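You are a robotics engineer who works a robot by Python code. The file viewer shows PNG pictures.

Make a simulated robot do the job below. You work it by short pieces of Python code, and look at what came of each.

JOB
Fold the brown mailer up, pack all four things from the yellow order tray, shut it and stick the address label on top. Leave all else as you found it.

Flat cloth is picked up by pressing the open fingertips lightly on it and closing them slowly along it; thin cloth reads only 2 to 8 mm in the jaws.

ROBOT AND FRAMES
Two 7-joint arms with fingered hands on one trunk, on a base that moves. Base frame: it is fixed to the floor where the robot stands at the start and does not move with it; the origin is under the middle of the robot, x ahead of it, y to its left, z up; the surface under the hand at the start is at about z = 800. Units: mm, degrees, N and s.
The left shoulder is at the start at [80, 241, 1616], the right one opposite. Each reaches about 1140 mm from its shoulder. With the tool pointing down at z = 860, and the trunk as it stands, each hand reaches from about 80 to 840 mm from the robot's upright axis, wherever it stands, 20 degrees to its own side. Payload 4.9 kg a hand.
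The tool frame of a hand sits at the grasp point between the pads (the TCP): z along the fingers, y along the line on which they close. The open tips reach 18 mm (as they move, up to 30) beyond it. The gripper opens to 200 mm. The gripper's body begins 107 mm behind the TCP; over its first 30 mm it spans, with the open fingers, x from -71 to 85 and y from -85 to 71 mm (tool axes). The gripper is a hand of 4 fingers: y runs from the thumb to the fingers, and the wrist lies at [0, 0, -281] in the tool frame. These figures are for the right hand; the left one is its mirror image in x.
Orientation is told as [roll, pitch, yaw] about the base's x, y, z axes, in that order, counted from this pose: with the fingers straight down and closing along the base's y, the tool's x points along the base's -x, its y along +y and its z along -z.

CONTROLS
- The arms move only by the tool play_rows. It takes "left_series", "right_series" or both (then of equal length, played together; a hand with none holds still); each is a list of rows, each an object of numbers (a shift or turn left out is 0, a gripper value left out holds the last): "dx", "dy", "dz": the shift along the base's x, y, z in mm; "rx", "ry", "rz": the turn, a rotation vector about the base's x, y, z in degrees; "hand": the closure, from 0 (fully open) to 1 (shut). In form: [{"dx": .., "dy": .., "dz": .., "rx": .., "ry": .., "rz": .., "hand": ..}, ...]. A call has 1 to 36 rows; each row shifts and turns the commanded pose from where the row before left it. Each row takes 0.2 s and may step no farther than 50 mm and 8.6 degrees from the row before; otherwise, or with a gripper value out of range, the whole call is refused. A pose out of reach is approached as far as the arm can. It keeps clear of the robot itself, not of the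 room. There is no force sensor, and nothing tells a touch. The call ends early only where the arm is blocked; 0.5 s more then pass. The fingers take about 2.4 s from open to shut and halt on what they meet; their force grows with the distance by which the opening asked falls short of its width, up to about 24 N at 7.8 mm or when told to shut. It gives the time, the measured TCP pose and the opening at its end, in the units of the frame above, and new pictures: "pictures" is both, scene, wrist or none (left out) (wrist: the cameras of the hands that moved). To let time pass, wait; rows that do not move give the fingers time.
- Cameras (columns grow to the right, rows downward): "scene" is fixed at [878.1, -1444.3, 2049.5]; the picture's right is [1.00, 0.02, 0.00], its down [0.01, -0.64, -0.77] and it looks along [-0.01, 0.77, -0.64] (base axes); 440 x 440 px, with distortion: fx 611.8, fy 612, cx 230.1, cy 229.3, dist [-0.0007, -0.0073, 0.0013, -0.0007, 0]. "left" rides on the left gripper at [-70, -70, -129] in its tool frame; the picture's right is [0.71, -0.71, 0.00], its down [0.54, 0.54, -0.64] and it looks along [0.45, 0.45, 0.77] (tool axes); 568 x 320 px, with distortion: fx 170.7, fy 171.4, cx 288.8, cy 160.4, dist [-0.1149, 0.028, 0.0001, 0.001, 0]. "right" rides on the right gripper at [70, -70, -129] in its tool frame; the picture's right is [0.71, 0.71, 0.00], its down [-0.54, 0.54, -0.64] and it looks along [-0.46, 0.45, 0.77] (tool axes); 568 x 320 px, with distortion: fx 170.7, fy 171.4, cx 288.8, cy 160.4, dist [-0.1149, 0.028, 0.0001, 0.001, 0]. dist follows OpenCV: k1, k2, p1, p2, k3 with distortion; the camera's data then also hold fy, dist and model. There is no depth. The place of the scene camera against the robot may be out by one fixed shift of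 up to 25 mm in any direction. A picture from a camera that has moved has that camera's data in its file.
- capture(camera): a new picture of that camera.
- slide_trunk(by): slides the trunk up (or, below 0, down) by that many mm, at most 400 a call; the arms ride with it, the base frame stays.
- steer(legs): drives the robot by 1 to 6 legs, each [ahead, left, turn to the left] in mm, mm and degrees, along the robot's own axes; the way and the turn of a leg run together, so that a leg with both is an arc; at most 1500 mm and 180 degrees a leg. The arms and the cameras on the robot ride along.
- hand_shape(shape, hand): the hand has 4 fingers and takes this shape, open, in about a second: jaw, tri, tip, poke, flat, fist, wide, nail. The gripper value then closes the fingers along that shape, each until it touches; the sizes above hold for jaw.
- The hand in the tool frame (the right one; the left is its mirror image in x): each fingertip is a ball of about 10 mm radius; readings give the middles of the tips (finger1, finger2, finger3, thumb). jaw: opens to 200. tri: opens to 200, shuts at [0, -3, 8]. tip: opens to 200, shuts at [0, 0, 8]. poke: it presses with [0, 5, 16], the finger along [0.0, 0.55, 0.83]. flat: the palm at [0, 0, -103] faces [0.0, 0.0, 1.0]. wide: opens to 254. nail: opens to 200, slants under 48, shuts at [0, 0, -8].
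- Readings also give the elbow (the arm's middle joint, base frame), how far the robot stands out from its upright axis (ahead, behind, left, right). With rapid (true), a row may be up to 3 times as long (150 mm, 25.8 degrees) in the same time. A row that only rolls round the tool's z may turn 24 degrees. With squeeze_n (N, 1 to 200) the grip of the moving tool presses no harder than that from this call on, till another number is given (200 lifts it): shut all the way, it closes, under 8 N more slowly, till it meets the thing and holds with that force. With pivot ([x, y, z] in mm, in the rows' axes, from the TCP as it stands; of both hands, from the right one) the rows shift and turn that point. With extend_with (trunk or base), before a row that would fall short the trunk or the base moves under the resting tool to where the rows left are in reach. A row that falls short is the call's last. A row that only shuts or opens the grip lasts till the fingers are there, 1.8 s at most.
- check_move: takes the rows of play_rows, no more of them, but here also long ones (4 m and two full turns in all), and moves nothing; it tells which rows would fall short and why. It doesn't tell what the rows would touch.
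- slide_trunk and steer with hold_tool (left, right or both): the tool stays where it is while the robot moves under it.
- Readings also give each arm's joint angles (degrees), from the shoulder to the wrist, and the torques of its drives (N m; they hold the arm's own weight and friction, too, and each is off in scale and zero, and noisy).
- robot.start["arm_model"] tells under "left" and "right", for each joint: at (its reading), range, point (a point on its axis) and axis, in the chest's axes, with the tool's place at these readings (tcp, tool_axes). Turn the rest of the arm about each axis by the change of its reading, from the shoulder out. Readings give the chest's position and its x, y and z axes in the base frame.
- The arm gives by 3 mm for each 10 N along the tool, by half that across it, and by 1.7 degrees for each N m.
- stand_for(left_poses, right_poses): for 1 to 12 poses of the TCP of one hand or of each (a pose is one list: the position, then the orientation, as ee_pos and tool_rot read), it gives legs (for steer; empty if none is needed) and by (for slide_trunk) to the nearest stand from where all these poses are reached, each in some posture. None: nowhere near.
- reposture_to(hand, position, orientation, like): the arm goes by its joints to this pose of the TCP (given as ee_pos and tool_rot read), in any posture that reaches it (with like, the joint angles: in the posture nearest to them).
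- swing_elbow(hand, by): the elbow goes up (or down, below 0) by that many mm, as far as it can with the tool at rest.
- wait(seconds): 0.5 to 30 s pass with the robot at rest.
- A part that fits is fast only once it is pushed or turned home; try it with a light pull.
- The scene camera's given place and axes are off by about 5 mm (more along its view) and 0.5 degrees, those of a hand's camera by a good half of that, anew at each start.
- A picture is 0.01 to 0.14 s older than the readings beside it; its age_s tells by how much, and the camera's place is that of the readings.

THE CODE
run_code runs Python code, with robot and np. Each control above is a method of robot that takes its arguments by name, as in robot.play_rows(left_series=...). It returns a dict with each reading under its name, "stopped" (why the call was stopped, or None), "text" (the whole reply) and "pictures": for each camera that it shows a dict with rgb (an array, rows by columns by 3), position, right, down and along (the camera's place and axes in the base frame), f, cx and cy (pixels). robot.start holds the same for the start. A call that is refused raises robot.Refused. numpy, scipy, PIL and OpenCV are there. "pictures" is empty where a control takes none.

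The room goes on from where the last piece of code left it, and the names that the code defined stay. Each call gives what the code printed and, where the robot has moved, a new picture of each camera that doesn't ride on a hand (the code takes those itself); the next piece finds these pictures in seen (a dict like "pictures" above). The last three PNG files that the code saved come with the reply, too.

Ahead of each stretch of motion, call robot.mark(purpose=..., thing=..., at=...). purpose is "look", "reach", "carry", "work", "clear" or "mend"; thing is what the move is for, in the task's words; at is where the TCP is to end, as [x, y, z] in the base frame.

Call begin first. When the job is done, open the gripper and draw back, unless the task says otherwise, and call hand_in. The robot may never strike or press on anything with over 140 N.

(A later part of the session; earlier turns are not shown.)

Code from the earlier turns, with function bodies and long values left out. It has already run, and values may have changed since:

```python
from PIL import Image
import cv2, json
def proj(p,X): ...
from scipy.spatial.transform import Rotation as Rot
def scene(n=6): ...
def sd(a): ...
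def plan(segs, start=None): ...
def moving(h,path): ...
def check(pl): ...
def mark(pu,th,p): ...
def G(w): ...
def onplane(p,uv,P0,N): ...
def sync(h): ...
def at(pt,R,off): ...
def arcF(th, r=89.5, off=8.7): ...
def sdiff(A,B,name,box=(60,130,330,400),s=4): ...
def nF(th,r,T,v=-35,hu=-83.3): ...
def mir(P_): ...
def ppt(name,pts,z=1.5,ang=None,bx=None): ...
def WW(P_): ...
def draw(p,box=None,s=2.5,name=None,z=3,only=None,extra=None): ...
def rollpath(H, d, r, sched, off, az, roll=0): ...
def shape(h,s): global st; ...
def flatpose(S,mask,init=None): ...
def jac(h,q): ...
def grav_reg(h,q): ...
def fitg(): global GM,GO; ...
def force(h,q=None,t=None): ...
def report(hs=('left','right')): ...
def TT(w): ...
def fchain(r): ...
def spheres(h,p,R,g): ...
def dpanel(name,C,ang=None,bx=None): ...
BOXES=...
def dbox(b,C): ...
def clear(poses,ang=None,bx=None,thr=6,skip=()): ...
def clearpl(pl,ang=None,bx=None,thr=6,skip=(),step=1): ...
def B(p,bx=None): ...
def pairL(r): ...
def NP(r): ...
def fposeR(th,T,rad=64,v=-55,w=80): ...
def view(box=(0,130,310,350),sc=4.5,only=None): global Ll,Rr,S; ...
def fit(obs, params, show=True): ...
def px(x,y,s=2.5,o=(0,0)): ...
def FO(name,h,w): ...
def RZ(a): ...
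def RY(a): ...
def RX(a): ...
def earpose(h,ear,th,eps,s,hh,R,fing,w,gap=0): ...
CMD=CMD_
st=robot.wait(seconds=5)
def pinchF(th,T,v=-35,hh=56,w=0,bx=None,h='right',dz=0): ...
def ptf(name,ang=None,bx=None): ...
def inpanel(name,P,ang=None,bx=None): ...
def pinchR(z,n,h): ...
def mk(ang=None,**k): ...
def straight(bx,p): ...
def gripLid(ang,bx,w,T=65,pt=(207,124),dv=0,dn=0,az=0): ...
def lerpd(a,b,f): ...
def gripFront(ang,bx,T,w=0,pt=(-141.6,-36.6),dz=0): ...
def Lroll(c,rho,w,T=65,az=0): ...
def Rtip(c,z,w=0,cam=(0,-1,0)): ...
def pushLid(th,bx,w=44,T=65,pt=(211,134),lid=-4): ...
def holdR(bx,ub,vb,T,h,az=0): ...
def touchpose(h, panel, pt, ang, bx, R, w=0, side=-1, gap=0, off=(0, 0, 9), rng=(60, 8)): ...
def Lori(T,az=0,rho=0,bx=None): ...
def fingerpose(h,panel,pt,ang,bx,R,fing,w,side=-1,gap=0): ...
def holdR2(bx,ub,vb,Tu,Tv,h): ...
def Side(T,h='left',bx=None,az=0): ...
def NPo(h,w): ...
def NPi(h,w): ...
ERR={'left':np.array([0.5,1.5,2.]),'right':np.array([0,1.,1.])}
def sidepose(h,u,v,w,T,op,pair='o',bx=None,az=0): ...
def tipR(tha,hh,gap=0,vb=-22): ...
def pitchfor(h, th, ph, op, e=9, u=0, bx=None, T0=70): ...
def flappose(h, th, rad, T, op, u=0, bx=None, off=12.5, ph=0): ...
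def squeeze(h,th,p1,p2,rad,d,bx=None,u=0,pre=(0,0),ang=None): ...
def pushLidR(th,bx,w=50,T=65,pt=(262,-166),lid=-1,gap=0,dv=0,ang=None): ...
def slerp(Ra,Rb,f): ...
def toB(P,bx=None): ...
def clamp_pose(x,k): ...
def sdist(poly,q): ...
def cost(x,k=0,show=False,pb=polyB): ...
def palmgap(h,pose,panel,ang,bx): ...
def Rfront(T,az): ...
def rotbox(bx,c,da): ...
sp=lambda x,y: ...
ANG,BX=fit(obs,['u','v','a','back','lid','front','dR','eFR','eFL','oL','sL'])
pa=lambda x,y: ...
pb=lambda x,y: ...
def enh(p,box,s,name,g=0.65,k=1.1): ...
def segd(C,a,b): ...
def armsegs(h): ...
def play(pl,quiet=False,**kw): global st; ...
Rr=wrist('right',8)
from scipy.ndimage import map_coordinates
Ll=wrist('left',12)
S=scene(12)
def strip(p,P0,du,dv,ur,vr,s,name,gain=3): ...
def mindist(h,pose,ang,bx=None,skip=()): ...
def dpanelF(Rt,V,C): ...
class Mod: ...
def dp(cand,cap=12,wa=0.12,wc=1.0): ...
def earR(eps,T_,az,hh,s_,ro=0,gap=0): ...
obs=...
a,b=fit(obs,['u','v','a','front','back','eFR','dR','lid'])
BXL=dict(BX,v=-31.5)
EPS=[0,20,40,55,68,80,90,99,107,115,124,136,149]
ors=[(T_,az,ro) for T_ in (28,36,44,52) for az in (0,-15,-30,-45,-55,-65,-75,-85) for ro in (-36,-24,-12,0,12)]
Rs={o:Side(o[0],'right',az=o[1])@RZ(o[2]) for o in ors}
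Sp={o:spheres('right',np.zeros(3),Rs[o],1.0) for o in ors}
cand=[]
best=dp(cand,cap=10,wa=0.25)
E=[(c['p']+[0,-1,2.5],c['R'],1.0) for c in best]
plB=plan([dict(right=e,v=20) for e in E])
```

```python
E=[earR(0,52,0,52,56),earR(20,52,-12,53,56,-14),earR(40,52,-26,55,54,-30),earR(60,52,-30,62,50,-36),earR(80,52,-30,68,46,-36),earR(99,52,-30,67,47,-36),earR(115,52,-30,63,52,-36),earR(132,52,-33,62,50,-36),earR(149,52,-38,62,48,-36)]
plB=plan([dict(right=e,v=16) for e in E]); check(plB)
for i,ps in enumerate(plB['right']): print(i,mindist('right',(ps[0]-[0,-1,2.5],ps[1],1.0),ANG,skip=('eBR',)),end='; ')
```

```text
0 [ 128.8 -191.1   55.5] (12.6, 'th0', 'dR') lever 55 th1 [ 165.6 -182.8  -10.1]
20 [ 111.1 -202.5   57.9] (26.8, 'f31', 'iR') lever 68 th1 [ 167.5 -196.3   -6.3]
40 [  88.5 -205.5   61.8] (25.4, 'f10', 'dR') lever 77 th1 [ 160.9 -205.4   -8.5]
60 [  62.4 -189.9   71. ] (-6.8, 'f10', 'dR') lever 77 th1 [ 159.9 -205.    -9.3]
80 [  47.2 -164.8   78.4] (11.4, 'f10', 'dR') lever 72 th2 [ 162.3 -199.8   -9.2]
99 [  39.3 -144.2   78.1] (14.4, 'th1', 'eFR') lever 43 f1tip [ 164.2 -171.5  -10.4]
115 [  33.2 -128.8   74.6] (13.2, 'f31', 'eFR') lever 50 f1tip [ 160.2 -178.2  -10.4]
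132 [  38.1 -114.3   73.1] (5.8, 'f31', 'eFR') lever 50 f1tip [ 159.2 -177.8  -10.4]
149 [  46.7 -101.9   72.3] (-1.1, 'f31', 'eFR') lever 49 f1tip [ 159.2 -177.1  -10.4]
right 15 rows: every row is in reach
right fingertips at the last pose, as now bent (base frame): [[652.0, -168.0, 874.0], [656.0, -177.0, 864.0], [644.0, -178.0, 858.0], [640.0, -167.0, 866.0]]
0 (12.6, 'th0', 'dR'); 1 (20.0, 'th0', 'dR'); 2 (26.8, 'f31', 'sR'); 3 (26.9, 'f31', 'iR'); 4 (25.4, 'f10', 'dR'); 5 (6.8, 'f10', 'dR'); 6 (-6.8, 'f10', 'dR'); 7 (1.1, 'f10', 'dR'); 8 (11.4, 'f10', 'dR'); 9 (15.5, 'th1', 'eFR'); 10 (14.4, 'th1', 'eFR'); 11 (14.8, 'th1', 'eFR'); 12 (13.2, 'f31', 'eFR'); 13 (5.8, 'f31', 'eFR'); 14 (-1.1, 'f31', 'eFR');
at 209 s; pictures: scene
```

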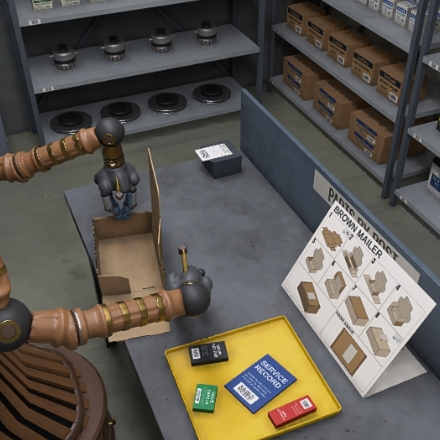

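```python
E=[earR(0,52,0,52,56),earR(20,55,-12,53,56,-12),earR(40,60,-28,56,54,-24),earR(60,60,-34,60,52,-28),earR(80,55,-32,67,46,-34),earR(99,52,-30,67,47,-36),earR(115,52,-30,63,52,-36),earR(132,52,-31,62,48,-36),earR(149,52,-33,62,45,-36)]
plB=plan([dict(right=e,v=16) for e in E]); check(plB)
ds=[mindist('right',(ps[0]-[0,-1,2.5],ps[1],1.0),ANG,skip=('eBR',)) for ps in plB['right']]; print(ds)
if min(d[0] for d in ds)>2:
    mark('work','back right ear of the mailer',E[-1][0])
    play(plB)
    ANG['eBR']=148
    view((0,110,310,330))
```

```text
0 [ 128.8 -191.1   55.5] (12.6, 'th0', 'dR') lever 55 th1 [ 165.6 -182.8  -10.1]
20 [ 109.1 -202.1   57.7] (25.2, 'f30', 'iR') lever 64 th1 [ 161.7 -192.2  -10.3]
40 [  85.9 -204.3   61.9] (18.0, 'f30', 'iR') lever 77 th1 [ 163.4 -205.1   -6.5]
60 [  60.  -191.8   68.1] (10.7, 'f10', 'dR') lever 77 th1 [ 160.5 -204.6   -8.9]
80 [  47.  -165.9   77. ] (10.6, 'f10', 'dR') lever 71 th2 [ 161.8 -199.3   -9.6]
99 [  39.3 -144.2   78.1] (14.4, 'th1', 'eFR') lever 43 f1tip [ 164.2 -171.5  -10.4]
115 [  33.2 -128.8   74.6] (13.2, 'f31', 'eFR') lever 50 f1tip [ 160.2 -178.2  -10.4]
132 [  39.8 -115.8   73. ] (9.6, 'f31', 'eFR') lever 48 f1tip [ 159.2 -176.1  -10.4]
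149 [  48.8 -104.8   72.2] (8.3, 'f31', 'eFR') lever 47 f1tip [ 159.2 -174.8  -10.4]
right 15 rows: every row is in reach
right fingertips at the last pose, as now bent (base frame): [[654.0, -170.0, 873.0], [659.0, -179.0, 864.0], [647.0, -180.0, 858.0], [642.0, -170.0, 866.0]]
[(12.6, 'th0', 'dR'), (20.6, 'th1', 'dR'), (25.2, 'f30', 'iR'), (21.7, 'f30', 'iR'), (18.0, 'f30', 'iR'), (19.4, 'f10', 'dR'), (10.7, 'f10', 'dR'), (0.4, 'f10', 'dR'), (10.6, 'f10', 'dR'), (15.3, 'th1', 'eFR'), (14.4, 'th1', 'eFR'), (14.8, 'th1', 'eFR'), (13.2, 'f31', 'eFR'), (9.6, 'f31', 'eFR'), (8.3, 'f31', 'eFR')]
at 209 s; pictures: scene
```

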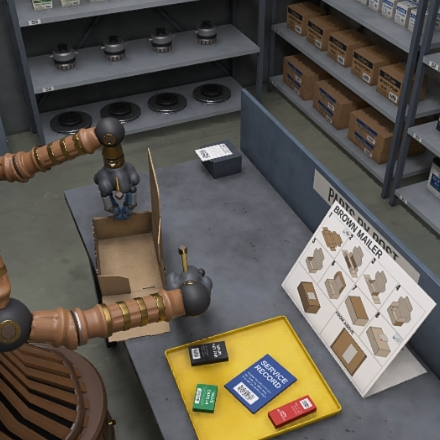

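```python
mark('work','back right ear of the mailer',E[-1][0])
play(plB)
ANG['eBR']=148
view((0,110,310,330))
```

```text
left pos [-128.3   83.   106.4] err [ 0.  -0.3  5.4] rot [ 0.6 -0.5  0.1] w 0.0 F [  3.3  -3.3 -16.2] 
   q [-9.4, -4.5, -10.3, 115.5, -1.5, -110.7, 53.1] tips [[-8.8, -0.2, 9.1], [0.1, 10.0, 9.3], [9.0, 0.7, 9.0], [0.2, -8.6, 9.7]]
right pos [-122.8 -139.7   72. ] err [ 0.7  2.7 -2.7] rot [ 0.7 -1.  -1.3] w 0.0 F [ 1.7  0.9 -0.2] 
   q [-39.5, -33.6, 23.9, 113.9, 48.9, -38.7, 52.0] tips [[9.9, 0.3, 8.9], [0.0, 10.2, 8.8], [-9.5, 0.9, 8.8], [-0.1, -9.0, 9.1]]
at 213 s; pictures: scene, a.png, b.png, c.png
```

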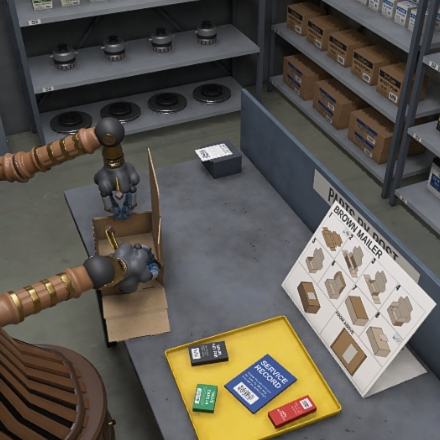

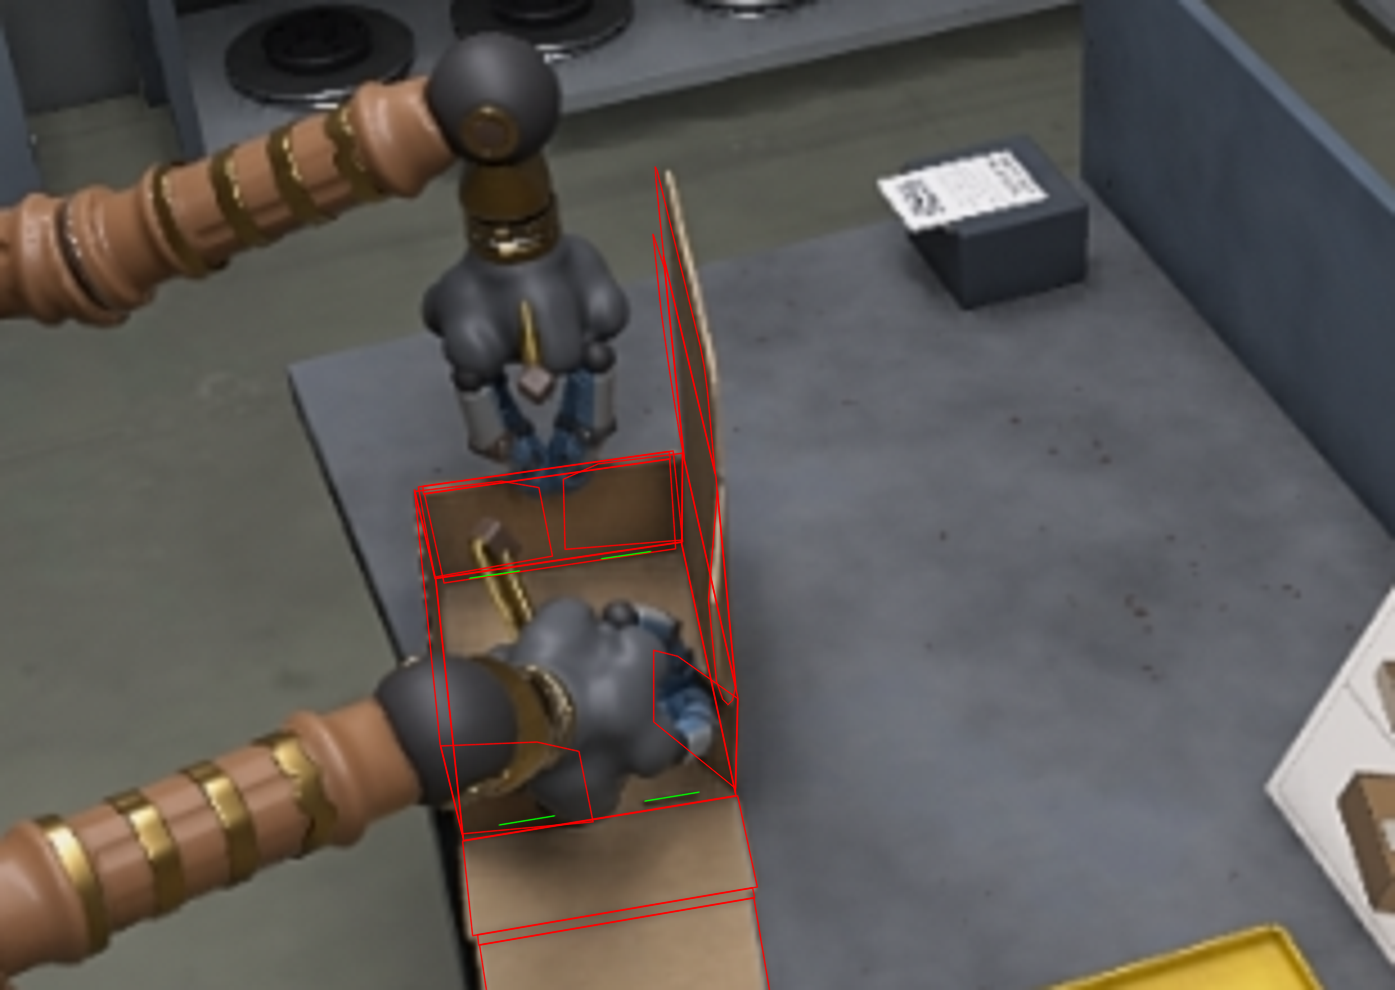

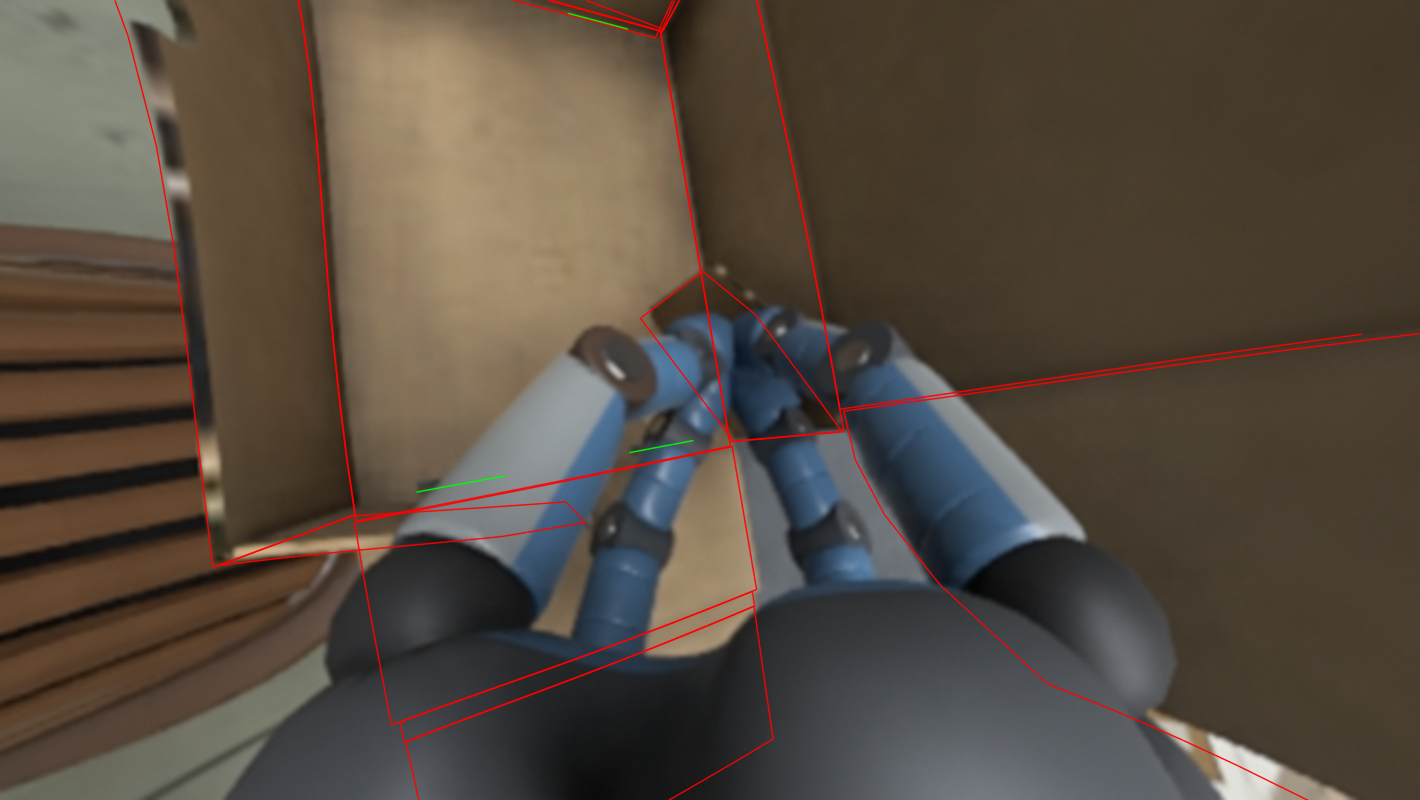

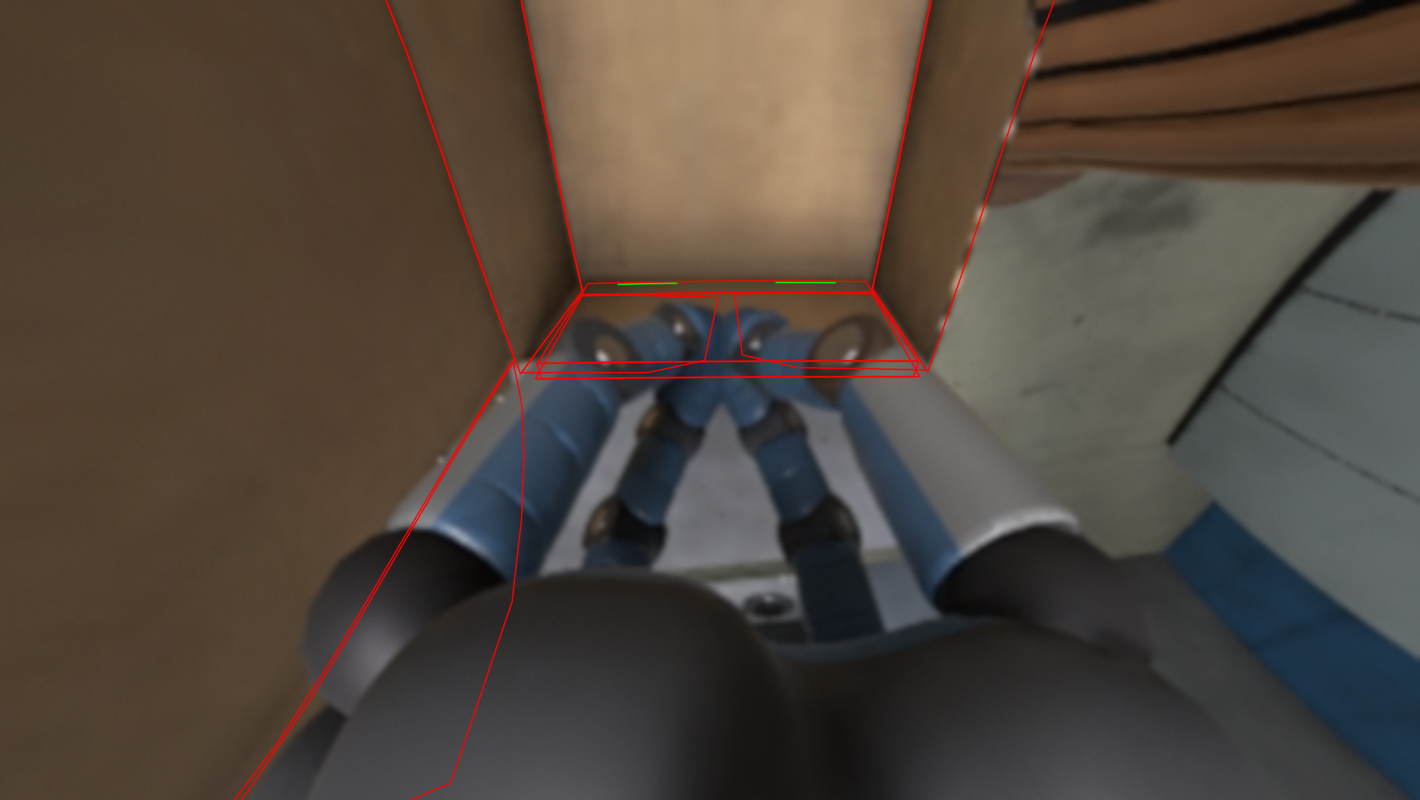

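```python
S=scene(8)
enh(S,(150,300,350,440),7,'a.png',0.9,1.0)
def topv(p,z,ur,vr,s,name,grid=50):
    im=strip(p,np.array([0,0,z]),np.array([0,-1.,0]),np.array([1.,0,0]),(-vr[1],-vr[0]),ur,s,None,1).astype(int)
    U,V=np.meshgrid(np.arange(-vr[1],-vr[0],1/s),np.arange(ur[1],ur[0],-1/s))
    Q=np.stack([V,-U,np.full_like(U,z)],-1); uv=proj(p,WW(Q.reshape(-1,3)))
    im=np.stack([map_coordinates(p['rgb'][...,c].astype(float),[uv[:,1],uv[:,0]],order=3,mode='nearest') for c in range(3)],-1).reshape(*U.shape,3)
    im=np.ascontiguousarray(np.clip(im,0,255).astype(np.uint8))
    for u in range(int(np.ceil(ur[0]/grid)*grid),int(ur[1])+1,grid):
        y=int((ur[1]-u)*s); cv2.putText(im,str(u),(2,y-2),0,0.5,(0,255,255),1)
        for v in range(int(np.ceil(vr[0]/grid)*grid),int(vr[1])+1,grid):
            x=int((vr[1]-v)*s); cv2.drawMarker(im,(x,y),(0,255,255),cv2.MARKER_CROSS,7,1)
            if u>ur[1]-grid: cv2.putText(im,str(v),(x+2,14),0,0.5,(0,255,255),1)
    if name: Image.fromarray(im).save(name)
    return im
_=topv(S,20,(-260,220),(-780,-340),2.4,'b.png')
```

```text
at 213 s; pictures: a.png, b.png
```

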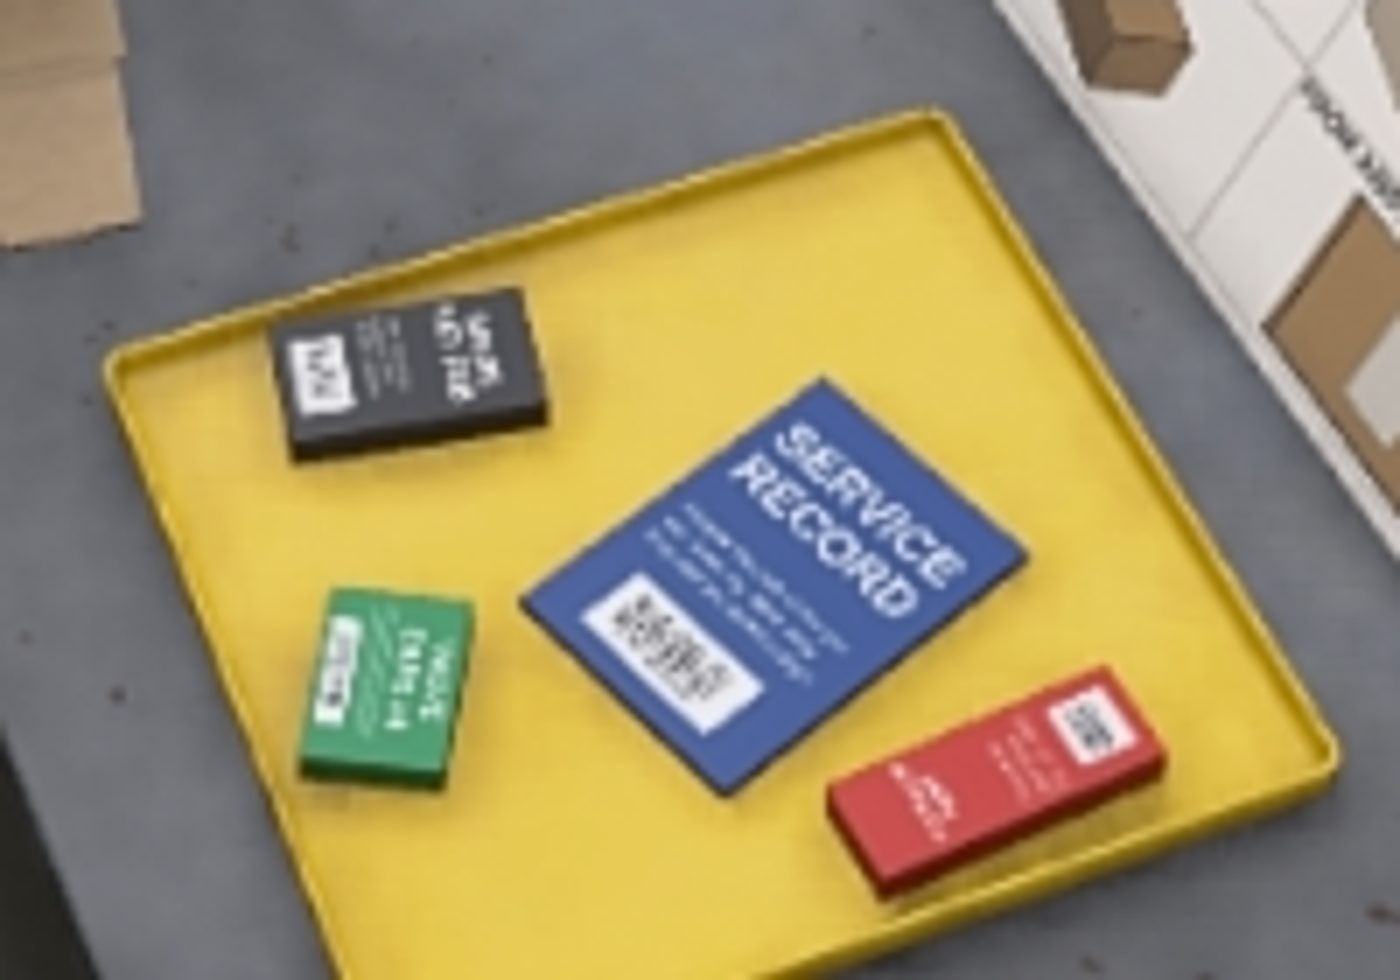

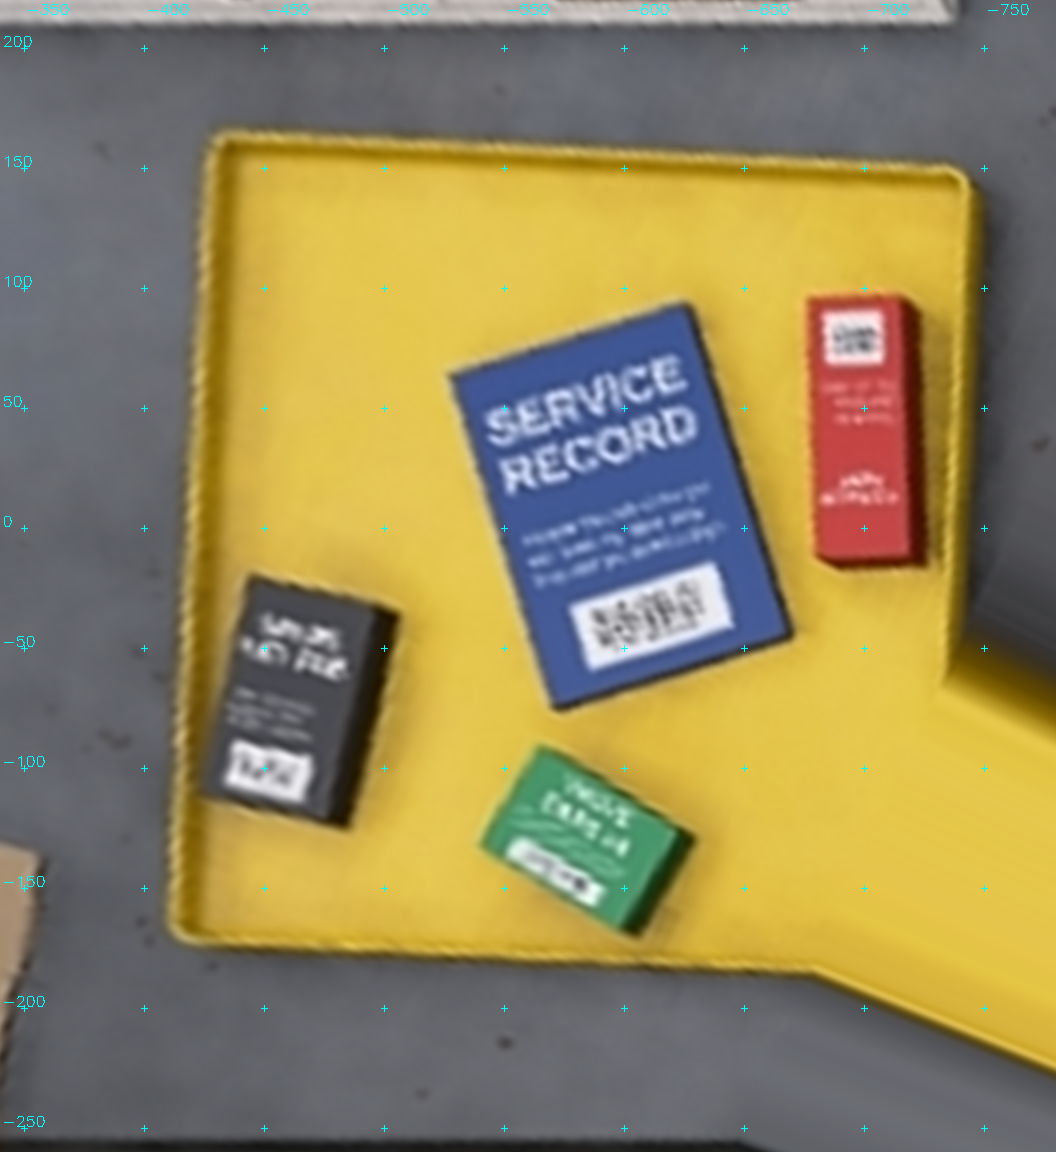

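```python
BOXES['tray']=([-174,-745,0],[165,-405,19]); BOXES['black']=([-125,-505,0],[-20,-422,32]); BOXES['green']=([-172,-630,0],[-90,-538,28])
ANG.update(eBR=86,lid=3.8); BX.update(u=-151.3,v=-30.3,a=-11.1)
def tipbox(bx,rho):
    b=dict(bx); b['r']=-rho; b['w']=132.5*sd(rho); return b
BT=tipbox(BX,7)
print(toB(ppt('iR',[(0,-301)],0,ANG,BT)[0]), toB(ppt('base',[(0,132.5)],0,ANG,BT)[0]))
pL,RL,_=CMD['left']
c0=np.array([0,124,87.]); piv=np.array([0,132.5,0]); c1=piv+RX(-7)@(c0-piv); dL=RZ(BX['a'])@(c1-c0); print(dL)
Ltip=(pL+dL+RZ(BX['a'])@np.array([0,1.5,0]),RL,1.0)
ERR['right']=np.array([-1,-1.5,3.])
OP=109
pre=sidepose('right',-10,-328,17,58,OP); und=sidepose('right',-8,-272,13.5,62,OP)
out1=E[6]; out2=E[5]; out3=E[4]
pR,RR,_=CMD['right']
o3=(B([30,-190,105]),E[4][1],1.0)
o4=(B([-5,-265,115]),slerp(E[4][1],pre[1],0.6),G(60))
hi=(pre[0]+[0,0,25],pre[1],pre[2])
plA=plan([dict(right=out1,v=20),dict(right=out2,v=20),dict(right=o3,v=30),dict(right=o4),dict(right=hi,left=Ltip,n=5),dict(right=pre,v=15)])
check(plA)
for i,ps in enumerate(plA['right']): print(i,mindist('right',(ps[0]-ERR['right'],ps[1],ps[2]),ANG,BX if i<len(plA['right'])-7 else BT,skip=('eBR',) if i<6 else ()),end='; ')
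print(); print(mindist('right',(und[0]-ERR['right'],und[1],und[2]),ANG,BT,skip=('table',)),mindist('right',(und[0]-ERR['right'],und[1],und[2]),ANG,BT))
```

```text
[  -0.  -298.8   52.8] [ -0.  131.5   0. ]
[ 2.1 10.5  0.4]
left 16 rows: every row is in reach
left fingertips at the last pose, as now bent (base frame): [[554.0, 26.0, 890.0], [552.0, 39.0, 890.0], [539.0, 36.0, 890.0], [542.0, 23.0, 890.0]]
right 16 rows: every row is in reach
right fingertips at the last pose, as now bent (base frame): [[643.0, -385.0, 859.0], [644.0, -392.0, 848.0], [630.0, -395.0, 847.0], [629.0, -387.0, 859.0]]
0 (10.9, 'f31', 'eFR'); 1 (12.8, 'f31', 'eFR'); 2 (14.8, 'th1', 'eFR'); 3 (23.2, 'th1', 'eFR'); 4 (24.0, 'f11', 'dR'); 5 (30.0, 'f11', 'dR'); 6 (40.3, 'f11', 'dR'); 7 (52.7, 'f11', 'dR'); 8 (66.2, 'f3tip', 'iR'); 9 (6.9, 'f32', 'iR'); 10 (-1.9, 'f3tip', 'iR'); 11 (-3.6, 'f3tip', 'iR'); 12 (7.8, 'f3tip', 'iR'); 13 (20.7, 'f2tip', 'iR'); 14 (11.9, 'f21', 'tray'); 15 (0.2, 'f21', 'tray'); 
(22.4, 'f20', 'tray') (3.0, 'f2tip', 'table')
at 213 s; pictures: scene
```

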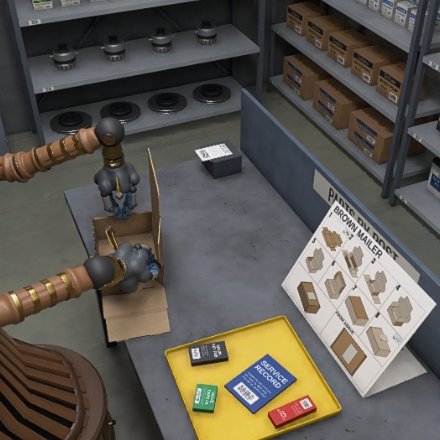

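```python
Ltip=(pL+dL+RZ(BX['a'])@np.array([0,1.5,0])+[0,0,-1],RL,1.0)
pre=sidepose('right',-14,-324,25,57,OP)
hi=(pre[0]+[0,0,28],pre[1],pre[2])
o4=(B([-5,-265,125]),slerp(E[4][1],pre[1],0.6),G(60))
plA=plan([dict(right=out1,v=20),dict(right=out2,v=20),dict(right=o3,v=30),dict(right=o4),dict(right=hi)])
plA2=plan([dict(right=pre,left=Ltip,n=5)],start={h:plA[h][-1] for h in plA})
ds=[mindist('right',(ps[0]-ERR['right'],ps[1],ps[2]),ANG,BX,skip=('eBR',) if i<6 else ()) for i,ps in enumerate(plA['right'])]+[mindist('right',(ps[0]-ERR['right'],ps[1],ps[2]),ANG,BT) for ps in plA2['right']]
print(ds)
if min(d[0] for d in ds)>6:
    mark('reach','right side flap of the mailer',pre[0])
    play({h:plA[h]+plA2[h] for h in plA})
    BX0=dict(BX); BX.update(BT)
    view((0,130,310,350))
```

```text
[(10.9, 'f31', 'eFR'), (12.8, 'f31', 'eFR'), (14.8, 'th1', 'eFR'), (23.2, 'th1', 'eFR'), (24.0, 'f11', 'dR'), (29.9, 'f11', 'dR'), (39.4, 'f11', 'dR'), (52.0, 'f12', 'dR'), (64.7, 'f1tip', 'dR'), (63.4, 'f3tip', 'iR'), (51.4, 'f3tip', 'iR'), (36.7, 'f21', 'tray'), (15.4, 'f2tip', 'iR'), (17.1, 'f3tip', 'iR'), (19.8, 'f3tip', 'iR'), (15.2, 'f21', 'tray'), (9.8, 'f21', 'tray')]
left pos [-126.2   93.1  105.8] err [-0.2 -2.1  5.4] rot [ 0.3 -0.5  0.1] w 0.0 F [  3.7  -0.5 -18.4] 
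   q [-8.5, -4.8, -9.2, 115.7, -1.2, -110.5, 51.3] tips [[-8.8, -0.2, 9.1], [0.1, 10.0, 9.3], [9.0, 0.7, 9.0], [0.2, -8.6, 9.7]]
right pos [-223.9 -327.1   67.2] err [ 1.   2.2 -3.4] rot [-0.2 -0.4 -1.7] w 107.6 F [-0.5  1.4 -1.1] 
   q [-57.9, -46.5, 51.9, 97.1, 99.4, -67.3, 33.3] tips [[63.5, 0.2, 7.8], [0.4, 64.5, 7.5], [-64.5, -0.1, 8.2], [0.3, -64.0, 8.9]]
at 217 s; pictures: scene, a.png, b.png, c.png
```

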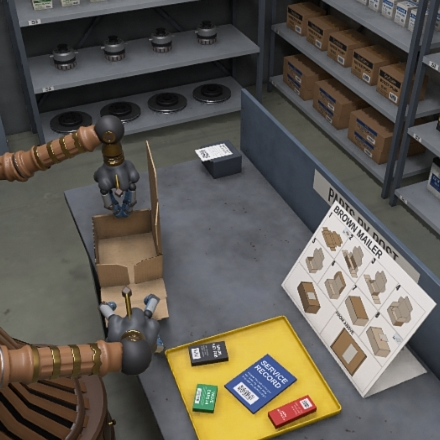

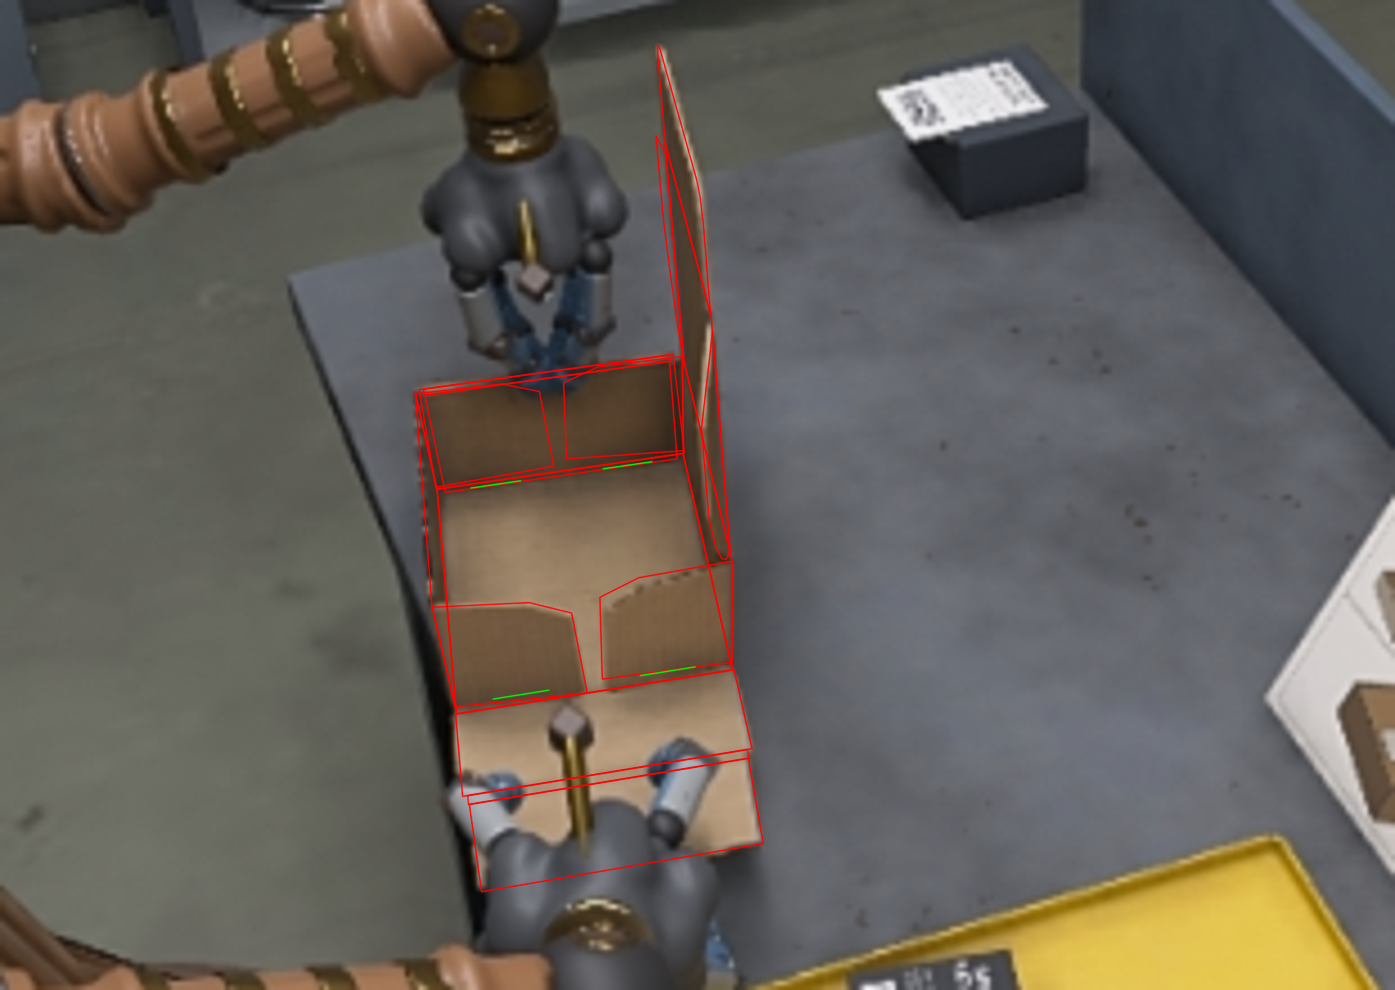

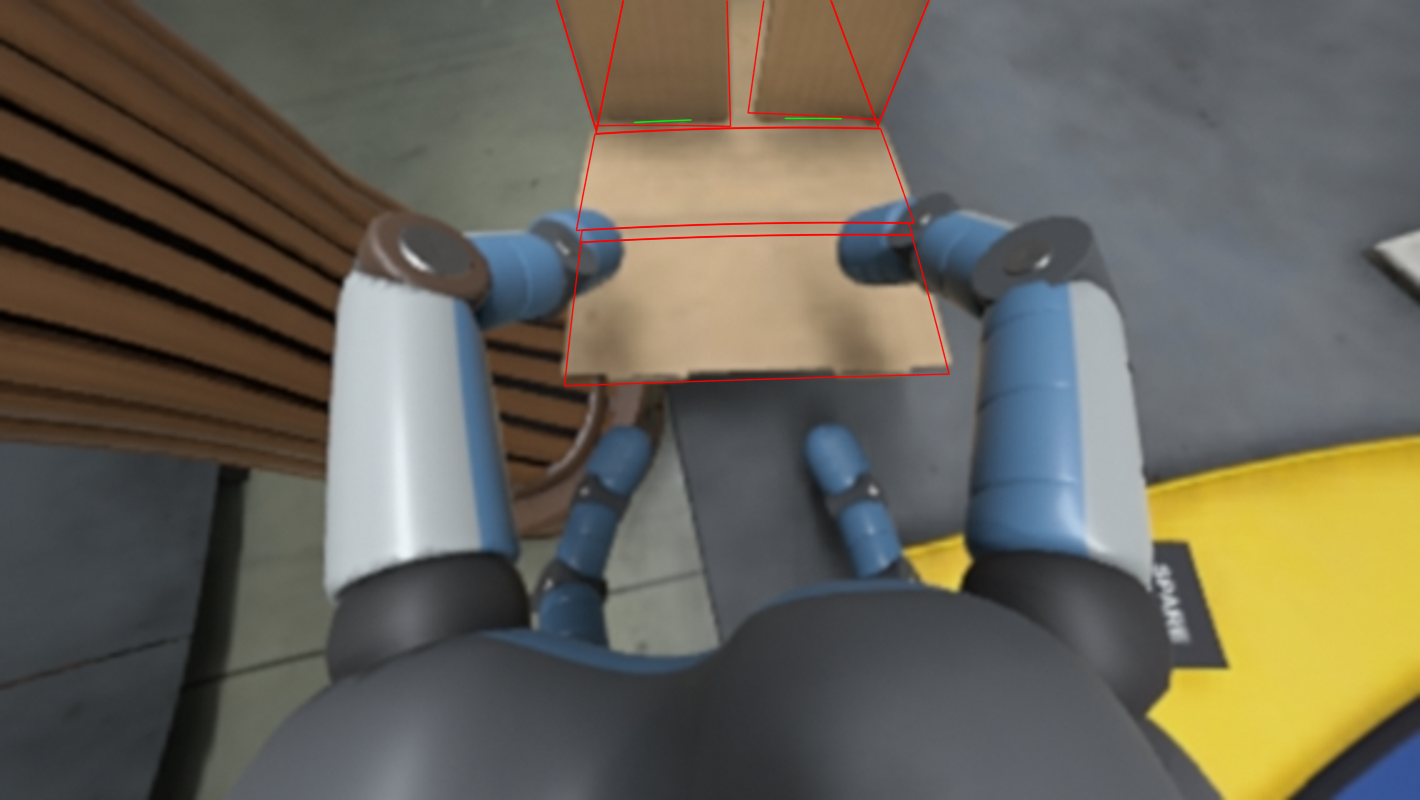

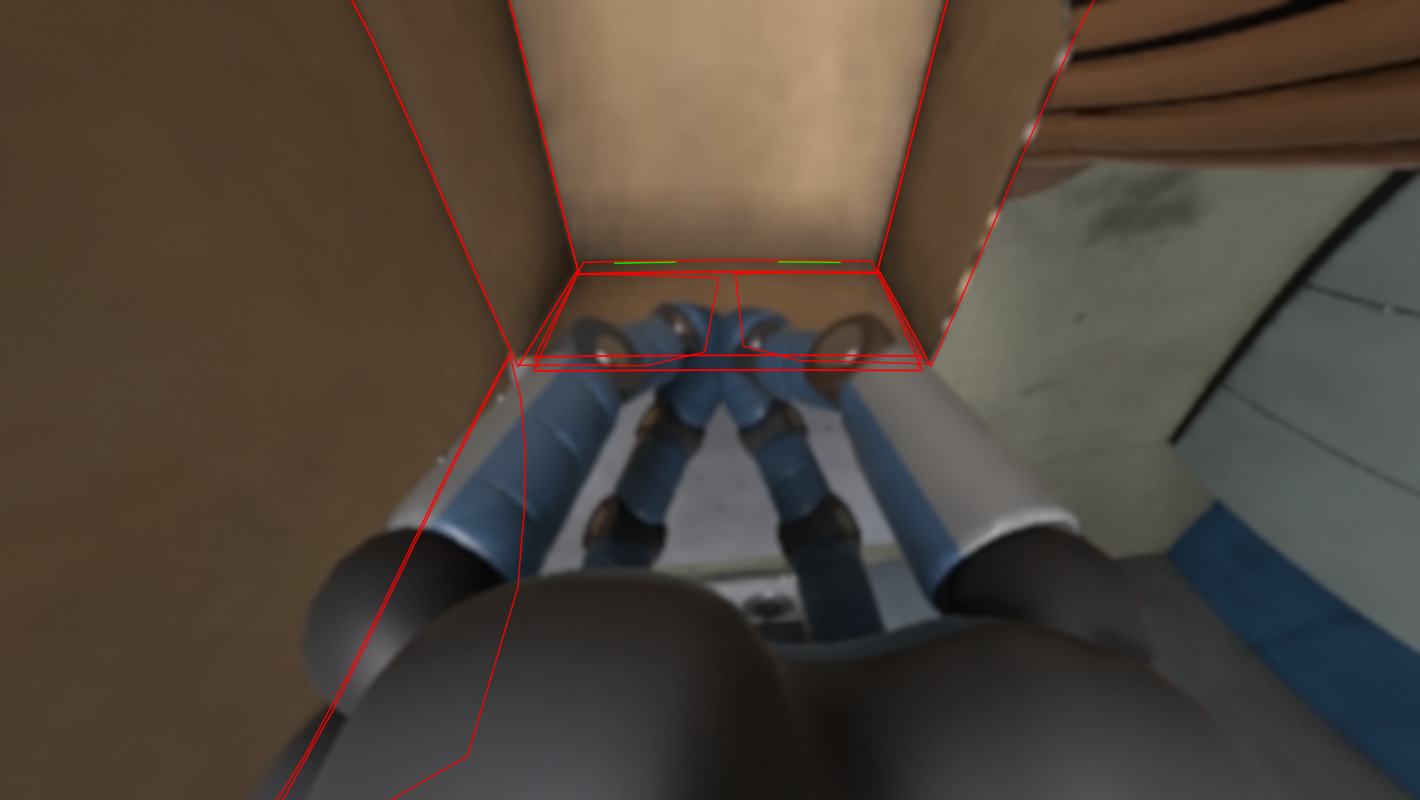

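```python
ANG.update(eBR=83,eFR=81); BX.update(BX0)
ub=RZ(BX['a'])@np.array([1,0,0.]); vb=RZ(BX['a'])@np.array([0,1,0.])
def Lhold(pitch,du=0,press=10.5):
    Rl=Rot.from_rotvec(np.radians(pitch)*vb).as_matrix()@Side(0,'left',BXL)
    tips=np.array([Rl@np.array(t) for t in [(0,9.5,9.2),(9,0.5,9.2)]]); lo=tips[tips[:,2].argmin()]; mid=tips.mean(0)
    p=B([du,124,97],BXL)-mid; p[2]=97-lo[2]
    return (p+[0,0.8,-press+2.0]-ub*0.5,Rl,1.0),(p,Rl,1.0)
for pit in (0,10,15,19):
    cmd,real=Lhold(pit)
    C,r,nm=spheres('left',*real)
    for lid in np.arange(10,-20,-0.5):
        A=mk(lid=lid); d=min((dpanel(k,C,A)-r).min() for k in ('lid','tuck'))
        if d>0: break
    print(pit,cmd[0],'lid',lid,mindist('left',real,A,skip=('sL','iL','oL','eFL','eBL')))
    check(plan([dict(left=cmd)]))
print(pL)
```

```text
0 [-130.3   84.6   97.7] lid 10.0 (7.6, 'body', 'lid')
left 1 rows: every row is in reach
left fingertips at the last pose, as now bent (base frame): [[555.0, 15.0, 886.0], [552.0, 28.0, 886.0], [540.0, 24.0, 886.0], [542.0, 12.0, 886.0]]
10 [-128.7   84.3   98.7] lid 3.5 (1.1, 'body', 'lid')
left 2 rows: every row is in reach
left fingertips at the last pose, as now bent (base frame): [[555.0, 15.0, 886.0], [552.0, 28.0, 886.0], [540.0, 24.0, 888.0], [543.0, 12.0, 888.0]]
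15 [-127.9   84.2   99.1] lid -1.0 (0.6, 'body', 'lid')
left 2 rows: every row is in reach
left fingertips at the last pose, as now bent (base frame): [[555.0, 15.0, 886.0], [552.0, 28.0, 886.0], [540.0, 24.0, 890.0], [543.0, 12.0, 890.0]]
19 [-127.3   84.1   99.4] lid -5.0 (0.9, 'body', 'lid')
left 3 rows: every row is in reach
left fingertips at the last pose, as now bent (base frame): [[554.0, 15.0, 886.0], [552.0, 28.0, 886.0], [540.0, 24.0, 890.0], [543.0, 12.0, 890.0]]
[-128.3   83.3  101. ]
at 217 s; pictures: scene
```

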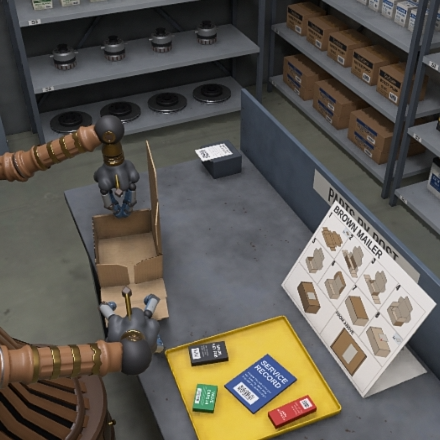

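```python
und=sidepose('right',-8,-278,25,61,OP)
L0=Lhold(0,press=10.5)[0]; L1=Lhold(9,du=1.5,press=9.5)[0]; L2=Lhold(19,du=3,press=9)[0]
def FPo(th,T_,rad=152,u=-5): return flappose('right',th,rad,T_,OP,u,off=12)[0]
segs=[dict(right=und,v=18),dict(right=FPo(14,63),left=L0,n=4),dict(right=FPo(26,68),v=14),dict(right=FPo(38,73),left=L1,v=14)]
pl=plan(segs); check(pl)
mark('work','right side wall of the mailer',segs[-1]['right'][0])
ok=play(pl)
ANG['oR']=37
tp=np.array(st['right_fingertips']); print(np.hypot(tp[:,0],tp[:,1]))
if ok and np.hypot(tp[:,0],tp[:,1]).max()<74 and abs(force('right')).max()<4:
    play(plan([dict(right=FPo(52,79),left=L2,v=14)])); ANG.update(oR=51,lid=-5,eFR=87,eBR=87)
view((0,110,310,330))
```

```text
left 13 rows: every row is in reach
left fingertips at the last pose, as now bent (base frame): [[556.0, 15.0, 887.0], [554.0, 28.0, 887.0], [541.0, 25.0, 889.0], [544.0, 12.0, 889.0]]
right 13 rows: every row is in reach
right fingertips at the last pose, as now bent (base frame): [[669.0, -309.0, 971.0], [674.0, -335.0, 885.0], [585.0, -353.0, 884.0], [580.0, -327.0, 971.0]]
left pos [-125.1   85.2  105.3] err [2.3 1.2 5.7] rot [ 0.6 -0.7 -0.1] w 0.0 F [ -6.   -4.2 -20.2] 
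   q [91.3, -46.2, -71.8, 109.3, -49.0, -97.0, 6.2] tips [[-8.8, -0.2, 9.1], [0.1, 10.0, 9.3], [9.0, 0.7, 9.0], [0.2, -8.6, 9.7]]
right pos [-203.4 -276.7  128.5] err [ 2.4  1.9 -6.1] rot [-0.6  0.  -2. ] w 108.3 F [0.3 2.2 2.2] 
   q [-55.9, -42.2, 52.6, 97.2, 110.7, -72.9, 30.6] tips [[63.5, 0.2, 7.8], [0.4, 64.5, 7.5], [-65.1, 0.0, 8.0], [0.3, -64.0, 8.9]]
[63.5 64.5 65.1 64. ]
left pos [-123.7   83.7   96.9] err [ 0.7  0.2 -4. ] rot [-0.1 -0.4 -0.6] w 0.0 F [-1.   0.1 -2.8] 
   q [99.3, -45.9, -77.1, 100.1, -55.7, -102.7, 7.4] tips [[-8.8, -0.2, 9.1], [0.1, 10.0, 9.3], [9.0, 0.7, 9.0], [0.2, -8.6, 9.7]]
right pos [-199.  -257.3  157.1] err [ 3.1  2.4 -6.1] rot [-0.4  0.2 -2. ] w 108.1 F [0.2 2.1 0. ] 
   q [-54.7, -41.0, 51.7, 98.0, 115.2, -74.4, 29.9] tips [[63.5, 0.2, 7.8], [0.4, 64.5, 7.5], [-64.1, -0.4, 8.0], [0.3, -64.0, 8.9]]
at 226 s; pictures: scene, a.png, b.png, c.png
```

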